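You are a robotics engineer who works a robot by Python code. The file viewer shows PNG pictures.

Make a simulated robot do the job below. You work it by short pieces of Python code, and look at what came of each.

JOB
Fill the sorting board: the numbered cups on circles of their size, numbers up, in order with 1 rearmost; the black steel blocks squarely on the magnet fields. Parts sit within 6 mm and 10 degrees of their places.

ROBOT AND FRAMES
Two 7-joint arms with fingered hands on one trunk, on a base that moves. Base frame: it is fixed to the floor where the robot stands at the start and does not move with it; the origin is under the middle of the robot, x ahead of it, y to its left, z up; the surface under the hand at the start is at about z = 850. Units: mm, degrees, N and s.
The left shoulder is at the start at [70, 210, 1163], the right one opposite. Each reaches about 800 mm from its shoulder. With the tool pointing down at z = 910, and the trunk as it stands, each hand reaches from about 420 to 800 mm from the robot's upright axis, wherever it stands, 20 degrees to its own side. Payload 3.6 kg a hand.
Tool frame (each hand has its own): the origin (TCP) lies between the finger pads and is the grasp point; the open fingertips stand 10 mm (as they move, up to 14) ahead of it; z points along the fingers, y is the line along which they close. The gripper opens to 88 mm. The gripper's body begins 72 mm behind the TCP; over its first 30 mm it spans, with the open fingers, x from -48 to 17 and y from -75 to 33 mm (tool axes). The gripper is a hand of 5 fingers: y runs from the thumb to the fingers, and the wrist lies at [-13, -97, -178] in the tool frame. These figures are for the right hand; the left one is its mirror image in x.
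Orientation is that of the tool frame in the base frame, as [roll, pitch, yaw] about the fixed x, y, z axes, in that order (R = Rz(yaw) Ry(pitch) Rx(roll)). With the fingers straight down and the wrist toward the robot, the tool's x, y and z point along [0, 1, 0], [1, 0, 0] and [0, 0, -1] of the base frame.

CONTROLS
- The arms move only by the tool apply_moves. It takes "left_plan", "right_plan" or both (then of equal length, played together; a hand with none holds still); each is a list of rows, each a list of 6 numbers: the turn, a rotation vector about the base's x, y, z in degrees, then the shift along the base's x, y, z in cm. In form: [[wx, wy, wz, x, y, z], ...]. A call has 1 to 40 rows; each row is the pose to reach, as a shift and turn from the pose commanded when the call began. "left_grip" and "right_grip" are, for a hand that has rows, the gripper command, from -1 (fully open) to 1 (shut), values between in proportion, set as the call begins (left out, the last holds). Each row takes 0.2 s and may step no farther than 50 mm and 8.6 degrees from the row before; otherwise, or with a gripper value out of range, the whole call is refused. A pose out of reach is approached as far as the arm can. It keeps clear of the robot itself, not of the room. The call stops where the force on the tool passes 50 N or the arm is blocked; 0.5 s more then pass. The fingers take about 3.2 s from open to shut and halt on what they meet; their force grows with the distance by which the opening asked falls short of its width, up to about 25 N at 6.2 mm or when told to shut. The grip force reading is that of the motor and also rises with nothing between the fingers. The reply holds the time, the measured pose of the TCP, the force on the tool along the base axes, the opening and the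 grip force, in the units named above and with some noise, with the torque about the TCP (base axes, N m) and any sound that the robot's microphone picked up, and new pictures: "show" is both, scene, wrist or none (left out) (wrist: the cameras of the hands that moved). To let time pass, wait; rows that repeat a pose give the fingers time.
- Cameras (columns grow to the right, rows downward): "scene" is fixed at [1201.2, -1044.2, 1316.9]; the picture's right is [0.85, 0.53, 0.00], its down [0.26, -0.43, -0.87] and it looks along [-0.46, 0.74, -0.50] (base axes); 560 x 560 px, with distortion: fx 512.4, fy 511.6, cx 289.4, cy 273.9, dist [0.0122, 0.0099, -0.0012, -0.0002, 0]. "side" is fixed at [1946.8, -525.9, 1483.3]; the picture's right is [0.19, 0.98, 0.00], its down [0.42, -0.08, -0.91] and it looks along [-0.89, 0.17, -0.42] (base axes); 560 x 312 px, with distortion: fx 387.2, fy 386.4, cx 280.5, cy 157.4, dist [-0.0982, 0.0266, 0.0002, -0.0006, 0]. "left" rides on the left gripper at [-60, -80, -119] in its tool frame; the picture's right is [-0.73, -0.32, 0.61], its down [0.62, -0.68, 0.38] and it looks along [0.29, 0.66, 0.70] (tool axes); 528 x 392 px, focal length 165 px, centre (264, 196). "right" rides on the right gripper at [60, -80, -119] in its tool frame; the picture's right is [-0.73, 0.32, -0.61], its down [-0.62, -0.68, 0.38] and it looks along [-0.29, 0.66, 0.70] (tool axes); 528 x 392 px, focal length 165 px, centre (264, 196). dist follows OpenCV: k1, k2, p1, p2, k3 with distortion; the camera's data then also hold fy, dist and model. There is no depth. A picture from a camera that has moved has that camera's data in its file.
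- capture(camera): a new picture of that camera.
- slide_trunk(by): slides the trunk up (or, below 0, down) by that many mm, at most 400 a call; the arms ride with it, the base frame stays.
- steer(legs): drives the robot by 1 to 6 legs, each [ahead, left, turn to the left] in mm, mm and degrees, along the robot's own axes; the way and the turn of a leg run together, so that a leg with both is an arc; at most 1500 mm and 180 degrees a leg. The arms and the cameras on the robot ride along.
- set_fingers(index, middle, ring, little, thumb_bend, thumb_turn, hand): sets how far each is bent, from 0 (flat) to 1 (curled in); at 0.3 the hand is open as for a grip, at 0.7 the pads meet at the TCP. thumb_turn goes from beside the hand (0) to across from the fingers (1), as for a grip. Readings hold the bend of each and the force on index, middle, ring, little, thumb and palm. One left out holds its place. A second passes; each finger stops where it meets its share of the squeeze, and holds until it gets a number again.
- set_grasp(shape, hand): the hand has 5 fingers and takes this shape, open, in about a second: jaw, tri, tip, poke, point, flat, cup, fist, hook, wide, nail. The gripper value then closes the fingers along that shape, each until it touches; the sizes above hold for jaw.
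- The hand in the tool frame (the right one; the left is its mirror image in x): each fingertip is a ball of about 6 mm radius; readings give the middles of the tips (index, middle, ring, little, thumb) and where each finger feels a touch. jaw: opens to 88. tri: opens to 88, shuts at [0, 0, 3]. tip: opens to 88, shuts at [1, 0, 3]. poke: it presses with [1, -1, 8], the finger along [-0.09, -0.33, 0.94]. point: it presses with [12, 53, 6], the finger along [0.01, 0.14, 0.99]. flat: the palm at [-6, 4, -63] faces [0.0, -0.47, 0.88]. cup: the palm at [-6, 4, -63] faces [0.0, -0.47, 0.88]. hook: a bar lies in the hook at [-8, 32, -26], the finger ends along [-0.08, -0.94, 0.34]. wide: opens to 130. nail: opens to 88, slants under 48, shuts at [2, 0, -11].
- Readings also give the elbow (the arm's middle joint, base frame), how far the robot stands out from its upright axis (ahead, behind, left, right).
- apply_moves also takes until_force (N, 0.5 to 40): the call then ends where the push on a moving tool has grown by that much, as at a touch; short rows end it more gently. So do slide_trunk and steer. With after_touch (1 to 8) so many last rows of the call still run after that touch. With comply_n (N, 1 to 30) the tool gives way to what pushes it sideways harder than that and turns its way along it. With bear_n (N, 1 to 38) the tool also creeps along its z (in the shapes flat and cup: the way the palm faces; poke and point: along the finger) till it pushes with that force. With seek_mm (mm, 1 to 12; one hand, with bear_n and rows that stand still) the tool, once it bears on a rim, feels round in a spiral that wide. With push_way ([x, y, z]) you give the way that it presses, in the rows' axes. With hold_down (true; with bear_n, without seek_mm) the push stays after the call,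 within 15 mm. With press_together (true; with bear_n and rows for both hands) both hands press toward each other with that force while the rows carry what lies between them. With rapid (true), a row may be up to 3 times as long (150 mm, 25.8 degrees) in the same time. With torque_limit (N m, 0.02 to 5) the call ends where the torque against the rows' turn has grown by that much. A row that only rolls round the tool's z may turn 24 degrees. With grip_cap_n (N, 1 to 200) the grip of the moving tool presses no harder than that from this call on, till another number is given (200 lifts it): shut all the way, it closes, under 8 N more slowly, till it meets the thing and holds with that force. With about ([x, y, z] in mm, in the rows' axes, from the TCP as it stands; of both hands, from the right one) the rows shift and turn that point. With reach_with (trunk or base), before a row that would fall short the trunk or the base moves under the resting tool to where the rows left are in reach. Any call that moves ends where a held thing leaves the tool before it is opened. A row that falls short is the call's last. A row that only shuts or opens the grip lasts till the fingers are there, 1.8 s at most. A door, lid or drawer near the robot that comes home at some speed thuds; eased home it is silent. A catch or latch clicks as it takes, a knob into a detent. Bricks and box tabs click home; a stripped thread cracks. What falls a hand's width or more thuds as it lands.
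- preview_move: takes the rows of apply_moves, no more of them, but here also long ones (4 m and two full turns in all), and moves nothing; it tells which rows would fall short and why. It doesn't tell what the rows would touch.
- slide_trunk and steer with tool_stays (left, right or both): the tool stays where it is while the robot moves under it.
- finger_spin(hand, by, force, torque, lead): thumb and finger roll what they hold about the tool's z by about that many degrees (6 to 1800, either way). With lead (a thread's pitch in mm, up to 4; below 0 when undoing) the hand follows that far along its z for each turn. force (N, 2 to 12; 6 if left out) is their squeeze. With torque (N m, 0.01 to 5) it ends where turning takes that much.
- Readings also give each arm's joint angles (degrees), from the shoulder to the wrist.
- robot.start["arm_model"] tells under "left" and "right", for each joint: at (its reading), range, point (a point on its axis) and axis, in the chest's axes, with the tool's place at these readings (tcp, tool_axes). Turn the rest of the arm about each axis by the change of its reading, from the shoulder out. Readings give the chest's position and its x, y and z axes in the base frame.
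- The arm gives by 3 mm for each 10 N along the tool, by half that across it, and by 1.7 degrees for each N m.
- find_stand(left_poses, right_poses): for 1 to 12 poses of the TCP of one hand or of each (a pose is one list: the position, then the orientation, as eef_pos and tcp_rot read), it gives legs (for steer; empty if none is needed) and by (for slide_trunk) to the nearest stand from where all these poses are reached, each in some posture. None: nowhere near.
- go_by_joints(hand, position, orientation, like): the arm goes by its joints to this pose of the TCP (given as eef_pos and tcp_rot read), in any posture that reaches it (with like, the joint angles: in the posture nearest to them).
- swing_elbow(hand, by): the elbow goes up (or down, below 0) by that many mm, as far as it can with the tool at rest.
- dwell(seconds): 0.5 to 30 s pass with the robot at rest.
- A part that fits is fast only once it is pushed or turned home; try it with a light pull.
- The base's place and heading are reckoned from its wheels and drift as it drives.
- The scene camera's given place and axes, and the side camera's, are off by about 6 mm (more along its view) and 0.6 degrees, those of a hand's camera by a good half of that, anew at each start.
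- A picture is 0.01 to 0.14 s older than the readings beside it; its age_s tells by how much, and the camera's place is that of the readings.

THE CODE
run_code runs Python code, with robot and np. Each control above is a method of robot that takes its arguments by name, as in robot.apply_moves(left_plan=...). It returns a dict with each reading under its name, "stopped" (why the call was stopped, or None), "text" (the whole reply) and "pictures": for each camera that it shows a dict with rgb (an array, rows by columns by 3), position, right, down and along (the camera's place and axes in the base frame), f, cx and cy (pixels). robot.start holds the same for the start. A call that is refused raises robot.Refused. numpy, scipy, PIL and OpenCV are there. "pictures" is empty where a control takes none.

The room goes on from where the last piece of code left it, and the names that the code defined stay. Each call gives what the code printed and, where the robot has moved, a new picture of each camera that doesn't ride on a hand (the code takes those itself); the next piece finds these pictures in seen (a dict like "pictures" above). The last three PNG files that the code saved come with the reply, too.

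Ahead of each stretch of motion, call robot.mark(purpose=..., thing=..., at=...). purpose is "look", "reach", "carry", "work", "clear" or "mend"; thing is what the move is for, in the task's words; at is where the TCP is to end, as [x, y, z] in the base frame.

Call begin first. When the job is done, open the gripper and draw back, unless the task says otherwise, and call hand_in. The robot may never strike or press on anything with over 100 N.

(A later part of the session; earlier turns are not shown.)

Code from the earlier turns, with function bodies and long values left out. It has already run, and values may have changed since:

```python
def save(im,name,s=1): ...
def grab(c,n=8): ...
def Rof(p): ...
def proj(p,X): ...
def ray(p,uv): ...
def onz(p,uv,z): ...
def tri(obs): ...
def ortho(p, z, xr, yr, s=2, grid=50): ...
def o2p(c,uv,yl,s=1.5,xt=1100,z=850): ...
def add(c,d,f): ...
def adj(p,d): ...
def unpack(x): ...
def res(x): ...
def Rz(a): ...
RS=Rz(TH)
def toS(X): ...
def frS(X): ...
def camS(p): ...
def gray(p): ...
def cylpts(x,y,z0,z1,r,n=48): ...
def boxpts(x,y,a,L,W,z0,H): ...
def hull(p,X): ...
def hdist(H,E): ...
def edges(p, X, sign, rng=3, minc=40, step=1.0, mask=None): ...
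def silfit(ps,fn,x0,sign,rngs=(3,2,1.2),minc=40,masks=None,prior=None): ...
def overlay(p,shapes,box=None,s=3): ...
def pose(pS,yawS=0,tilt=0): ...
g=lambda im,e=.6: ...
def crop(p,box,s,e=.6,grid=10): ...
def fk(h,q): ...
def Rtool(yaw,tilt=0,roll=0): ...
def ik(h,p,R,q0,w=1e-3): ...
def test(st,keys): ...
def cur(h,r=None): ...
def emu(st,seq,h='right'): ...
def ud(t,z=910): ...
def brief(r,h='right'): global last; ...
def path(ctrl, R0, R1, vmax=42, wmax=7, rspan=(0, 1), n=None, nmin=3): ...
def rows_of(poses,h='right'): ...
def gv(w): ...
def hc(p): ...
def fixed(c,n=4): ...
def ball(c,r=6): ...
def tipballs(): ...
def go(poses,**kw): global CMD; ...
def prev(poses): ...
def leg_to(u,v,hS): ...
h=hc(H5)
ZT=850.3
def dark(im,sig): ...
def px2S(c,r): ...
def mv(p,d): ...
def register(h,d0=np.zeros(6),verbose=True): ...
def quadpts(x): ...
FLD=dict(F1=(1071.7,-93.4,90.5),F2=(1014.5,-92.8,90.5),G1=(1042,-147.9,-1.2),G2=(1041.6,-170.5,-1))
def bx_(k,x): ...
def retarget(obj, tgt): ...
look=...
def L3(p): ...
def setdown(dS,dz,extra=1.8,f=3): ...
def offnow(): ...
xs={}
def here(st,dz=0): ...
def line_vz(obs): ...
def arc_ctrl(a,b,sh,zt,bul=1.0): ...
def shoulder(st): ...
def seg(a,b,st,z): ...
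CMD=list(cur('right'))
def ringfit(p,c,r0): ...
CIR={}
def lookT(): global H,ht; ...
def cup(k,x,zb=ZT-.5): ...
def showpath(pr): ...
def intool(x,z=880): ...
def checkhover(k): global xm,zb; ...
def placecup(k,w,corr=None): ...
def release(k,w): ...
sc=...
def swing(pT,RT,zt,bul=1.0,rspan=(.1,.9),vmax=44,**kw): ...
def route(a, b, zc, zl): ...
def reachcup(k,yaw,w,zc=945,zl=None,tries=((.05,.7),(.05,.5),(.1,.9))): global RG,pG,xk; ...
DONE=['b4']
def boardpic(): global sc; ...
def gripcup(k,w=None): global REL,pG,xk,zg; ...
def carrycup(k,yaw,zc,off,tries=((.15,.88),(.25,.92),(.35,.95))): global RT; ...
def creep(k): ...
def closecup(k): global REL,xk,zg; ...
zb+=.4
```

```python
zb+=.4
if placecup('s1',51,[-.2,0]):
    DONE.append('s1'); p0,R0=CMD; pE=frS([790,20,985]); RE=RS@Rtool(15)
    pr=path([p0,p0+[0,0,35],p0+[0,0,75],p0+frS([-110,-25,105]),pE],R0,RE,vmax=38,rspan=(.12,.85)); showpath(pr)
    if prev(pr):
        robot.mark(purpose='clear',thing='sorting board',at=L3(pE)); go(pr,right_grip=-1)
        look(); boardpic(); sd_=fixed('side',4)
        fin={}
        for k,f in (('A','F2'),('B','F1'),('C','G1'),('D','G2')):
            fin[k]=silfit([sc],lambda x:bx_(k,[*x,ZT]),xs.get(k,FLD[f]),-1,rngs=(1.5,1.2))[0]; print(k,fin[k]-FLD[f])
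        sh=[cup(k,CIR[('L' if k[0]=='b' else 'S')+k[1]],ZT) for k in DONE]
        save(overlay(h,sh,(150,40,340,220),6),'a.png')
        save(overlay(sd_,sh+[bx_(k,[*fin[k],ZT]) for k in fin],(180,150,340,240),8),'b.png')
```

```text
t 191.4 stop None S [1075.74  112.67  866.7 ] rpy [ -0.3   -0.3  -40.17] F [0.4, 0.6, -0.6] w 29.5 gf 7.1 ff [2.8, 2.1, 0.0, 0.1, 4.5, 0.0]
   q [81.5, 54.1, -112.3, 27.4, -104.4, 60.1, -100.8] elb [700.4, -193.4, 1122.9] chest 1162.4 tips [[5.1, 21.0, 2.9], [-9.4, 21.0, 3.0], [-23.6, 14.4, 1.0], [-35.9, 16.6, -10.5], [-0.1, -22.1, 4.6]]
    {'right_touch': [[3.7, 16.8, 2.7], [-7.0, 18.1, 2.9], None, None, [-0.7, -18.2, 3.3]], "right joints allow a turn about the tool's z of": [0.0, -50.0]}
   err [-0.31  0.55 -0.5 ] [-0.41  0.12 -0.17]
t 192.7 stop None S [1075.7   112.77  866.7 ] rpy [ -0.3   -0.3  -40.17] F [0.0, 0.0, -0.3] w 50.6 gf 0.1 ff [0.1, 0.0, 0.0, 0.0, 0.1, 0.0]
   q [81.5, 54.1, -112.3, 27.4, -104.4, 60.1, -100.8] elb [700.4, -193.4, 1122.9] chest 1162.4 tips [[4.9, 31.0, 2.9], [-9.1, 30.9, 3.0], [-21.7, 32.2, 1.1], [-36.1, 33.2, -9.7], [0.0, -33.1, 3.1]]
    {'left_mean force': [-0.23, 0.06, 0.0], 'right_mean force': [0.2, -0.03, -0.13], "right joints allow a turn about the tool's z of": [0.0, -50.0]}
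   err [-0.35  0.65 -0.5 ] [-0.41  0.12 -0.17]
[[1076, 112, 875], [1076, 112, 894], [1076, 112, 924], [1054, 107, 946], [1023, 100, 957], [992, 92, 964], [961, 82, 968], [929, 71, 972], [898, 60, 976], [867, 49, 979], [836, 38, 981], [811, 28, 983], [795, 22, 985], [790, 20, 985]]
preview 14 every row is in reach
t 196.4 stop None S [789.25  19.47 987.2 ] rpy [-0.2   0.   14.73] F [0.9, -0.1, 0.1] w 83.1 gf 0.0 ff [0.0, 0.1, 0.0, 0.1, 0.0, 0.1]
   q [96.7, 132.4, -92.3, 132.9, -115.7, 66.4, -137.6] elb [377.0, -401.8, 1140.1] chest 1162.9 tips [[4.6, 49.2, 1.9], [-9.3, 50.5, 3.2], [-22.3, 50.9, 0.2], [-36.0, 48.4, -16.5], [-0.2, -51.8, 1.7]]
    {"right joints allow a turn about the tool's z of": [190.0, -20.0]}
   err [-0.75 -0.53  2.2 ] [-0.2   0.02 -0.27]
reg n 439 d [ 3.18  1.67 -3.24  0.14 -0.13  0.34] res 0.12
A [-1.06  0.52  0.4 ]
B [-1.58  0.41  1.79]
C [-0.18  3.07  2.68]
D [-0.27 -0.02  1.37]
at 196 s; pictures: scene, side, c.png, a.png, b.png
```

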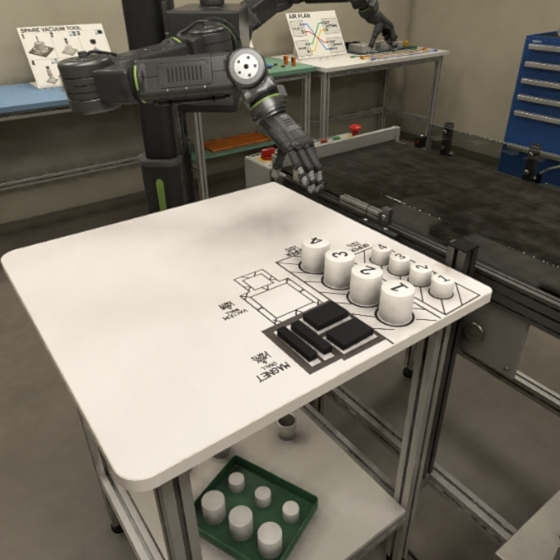

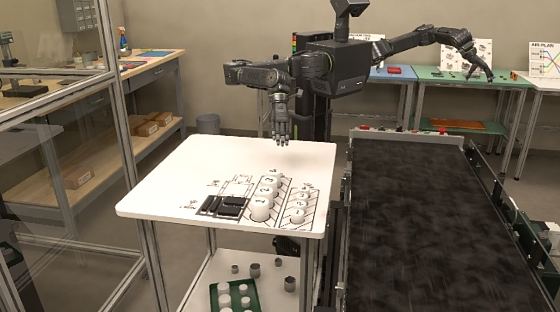

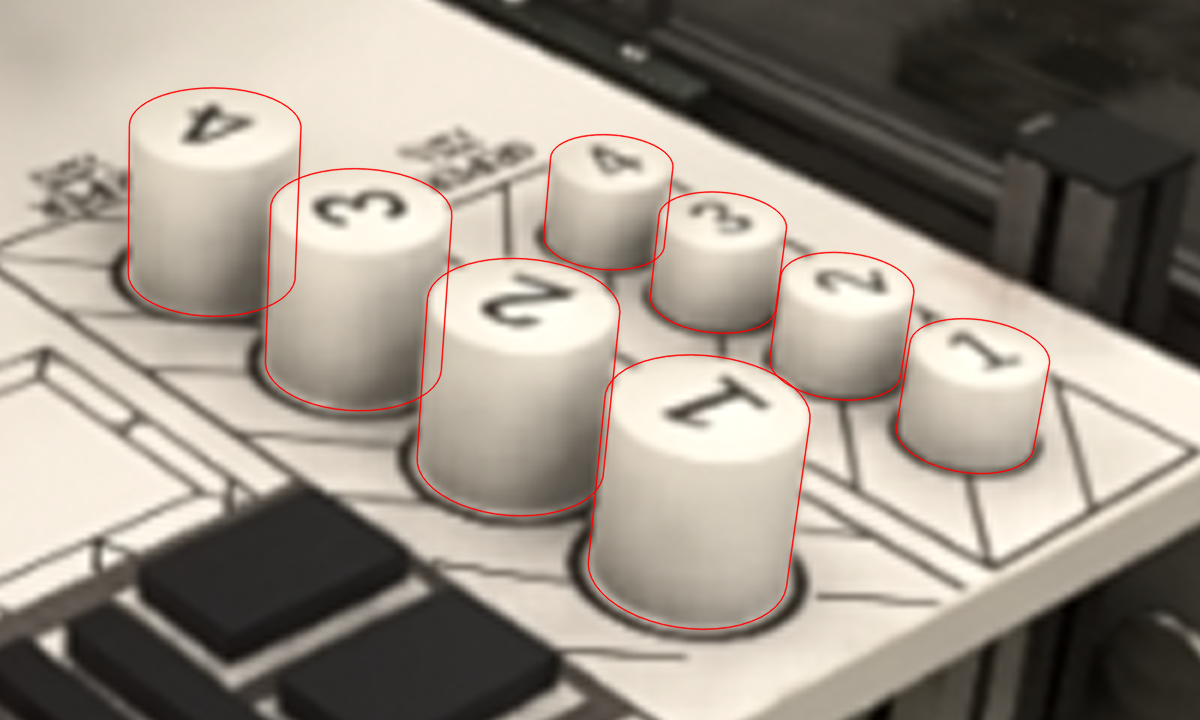

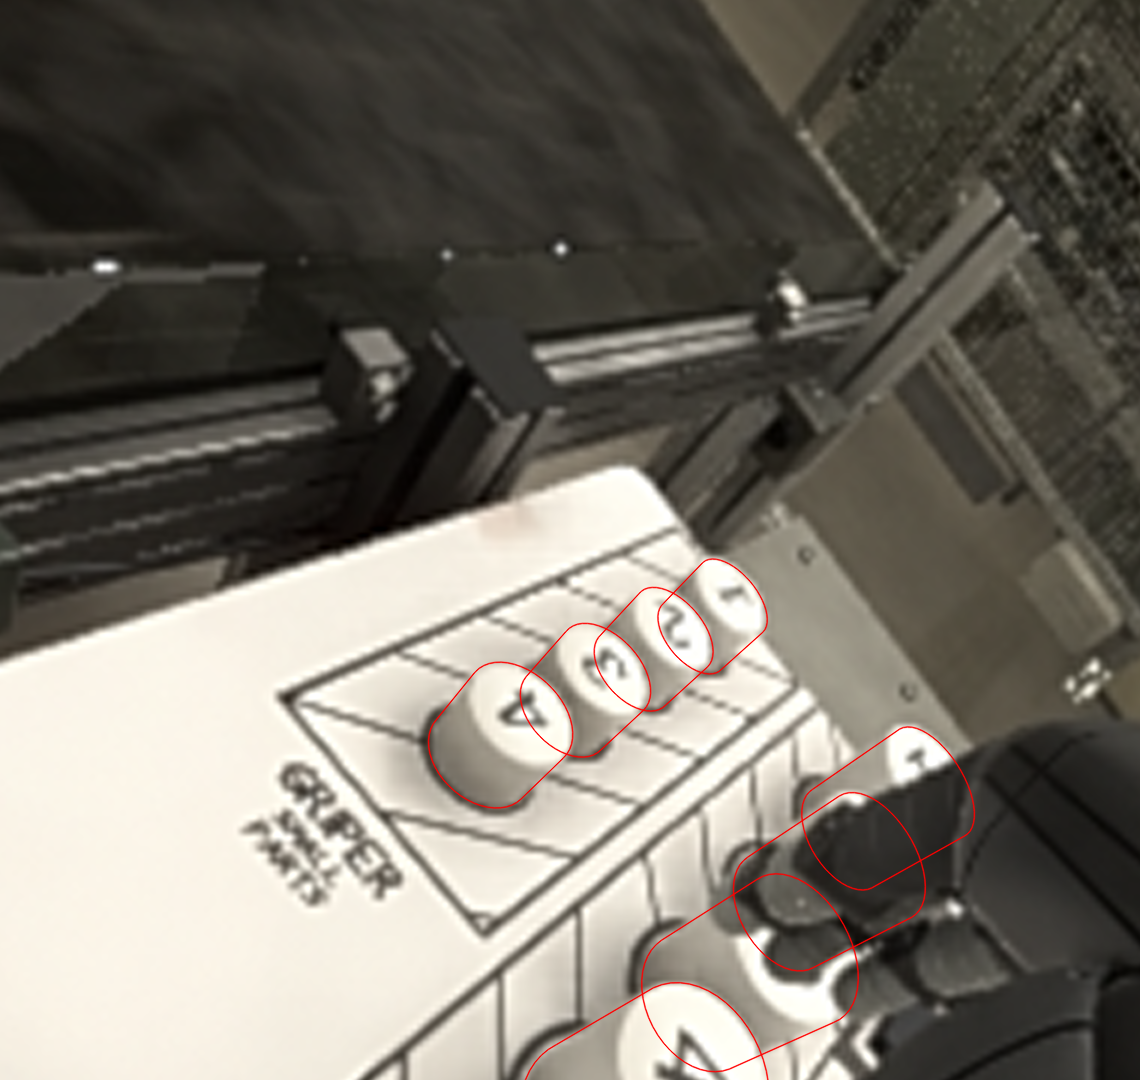

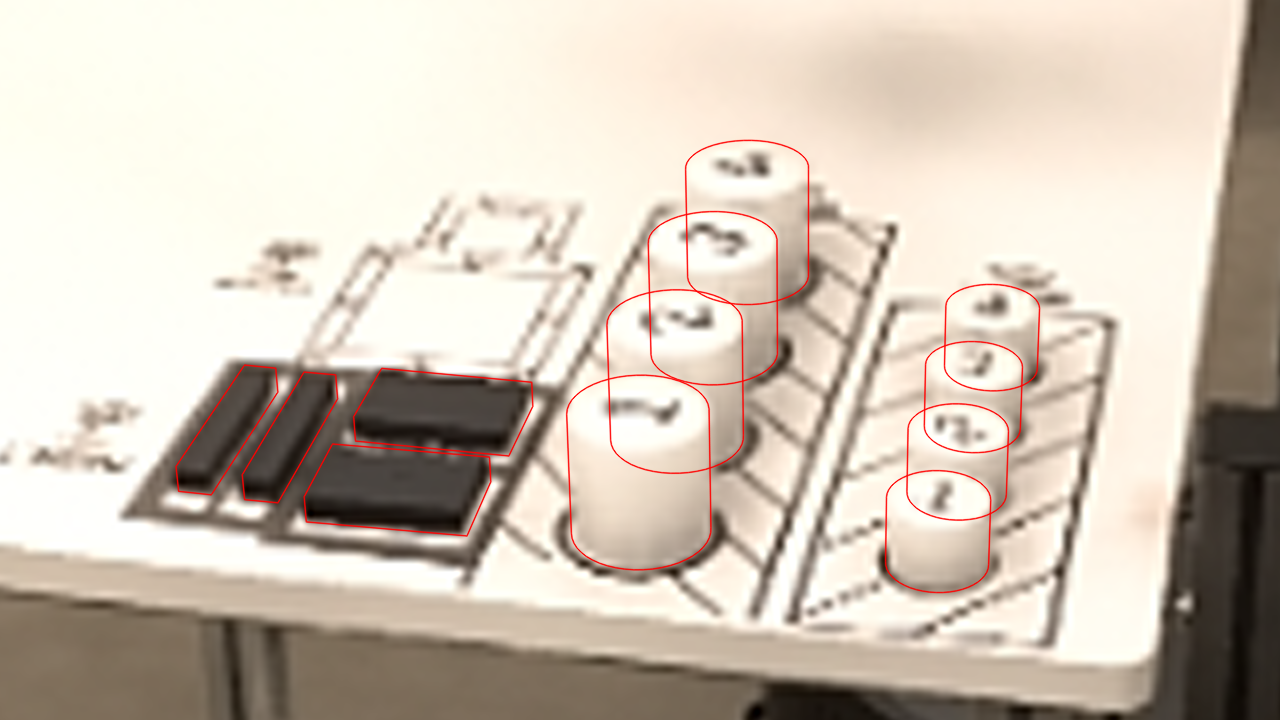

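Request:
hand_in()

```text
Handed in.
```

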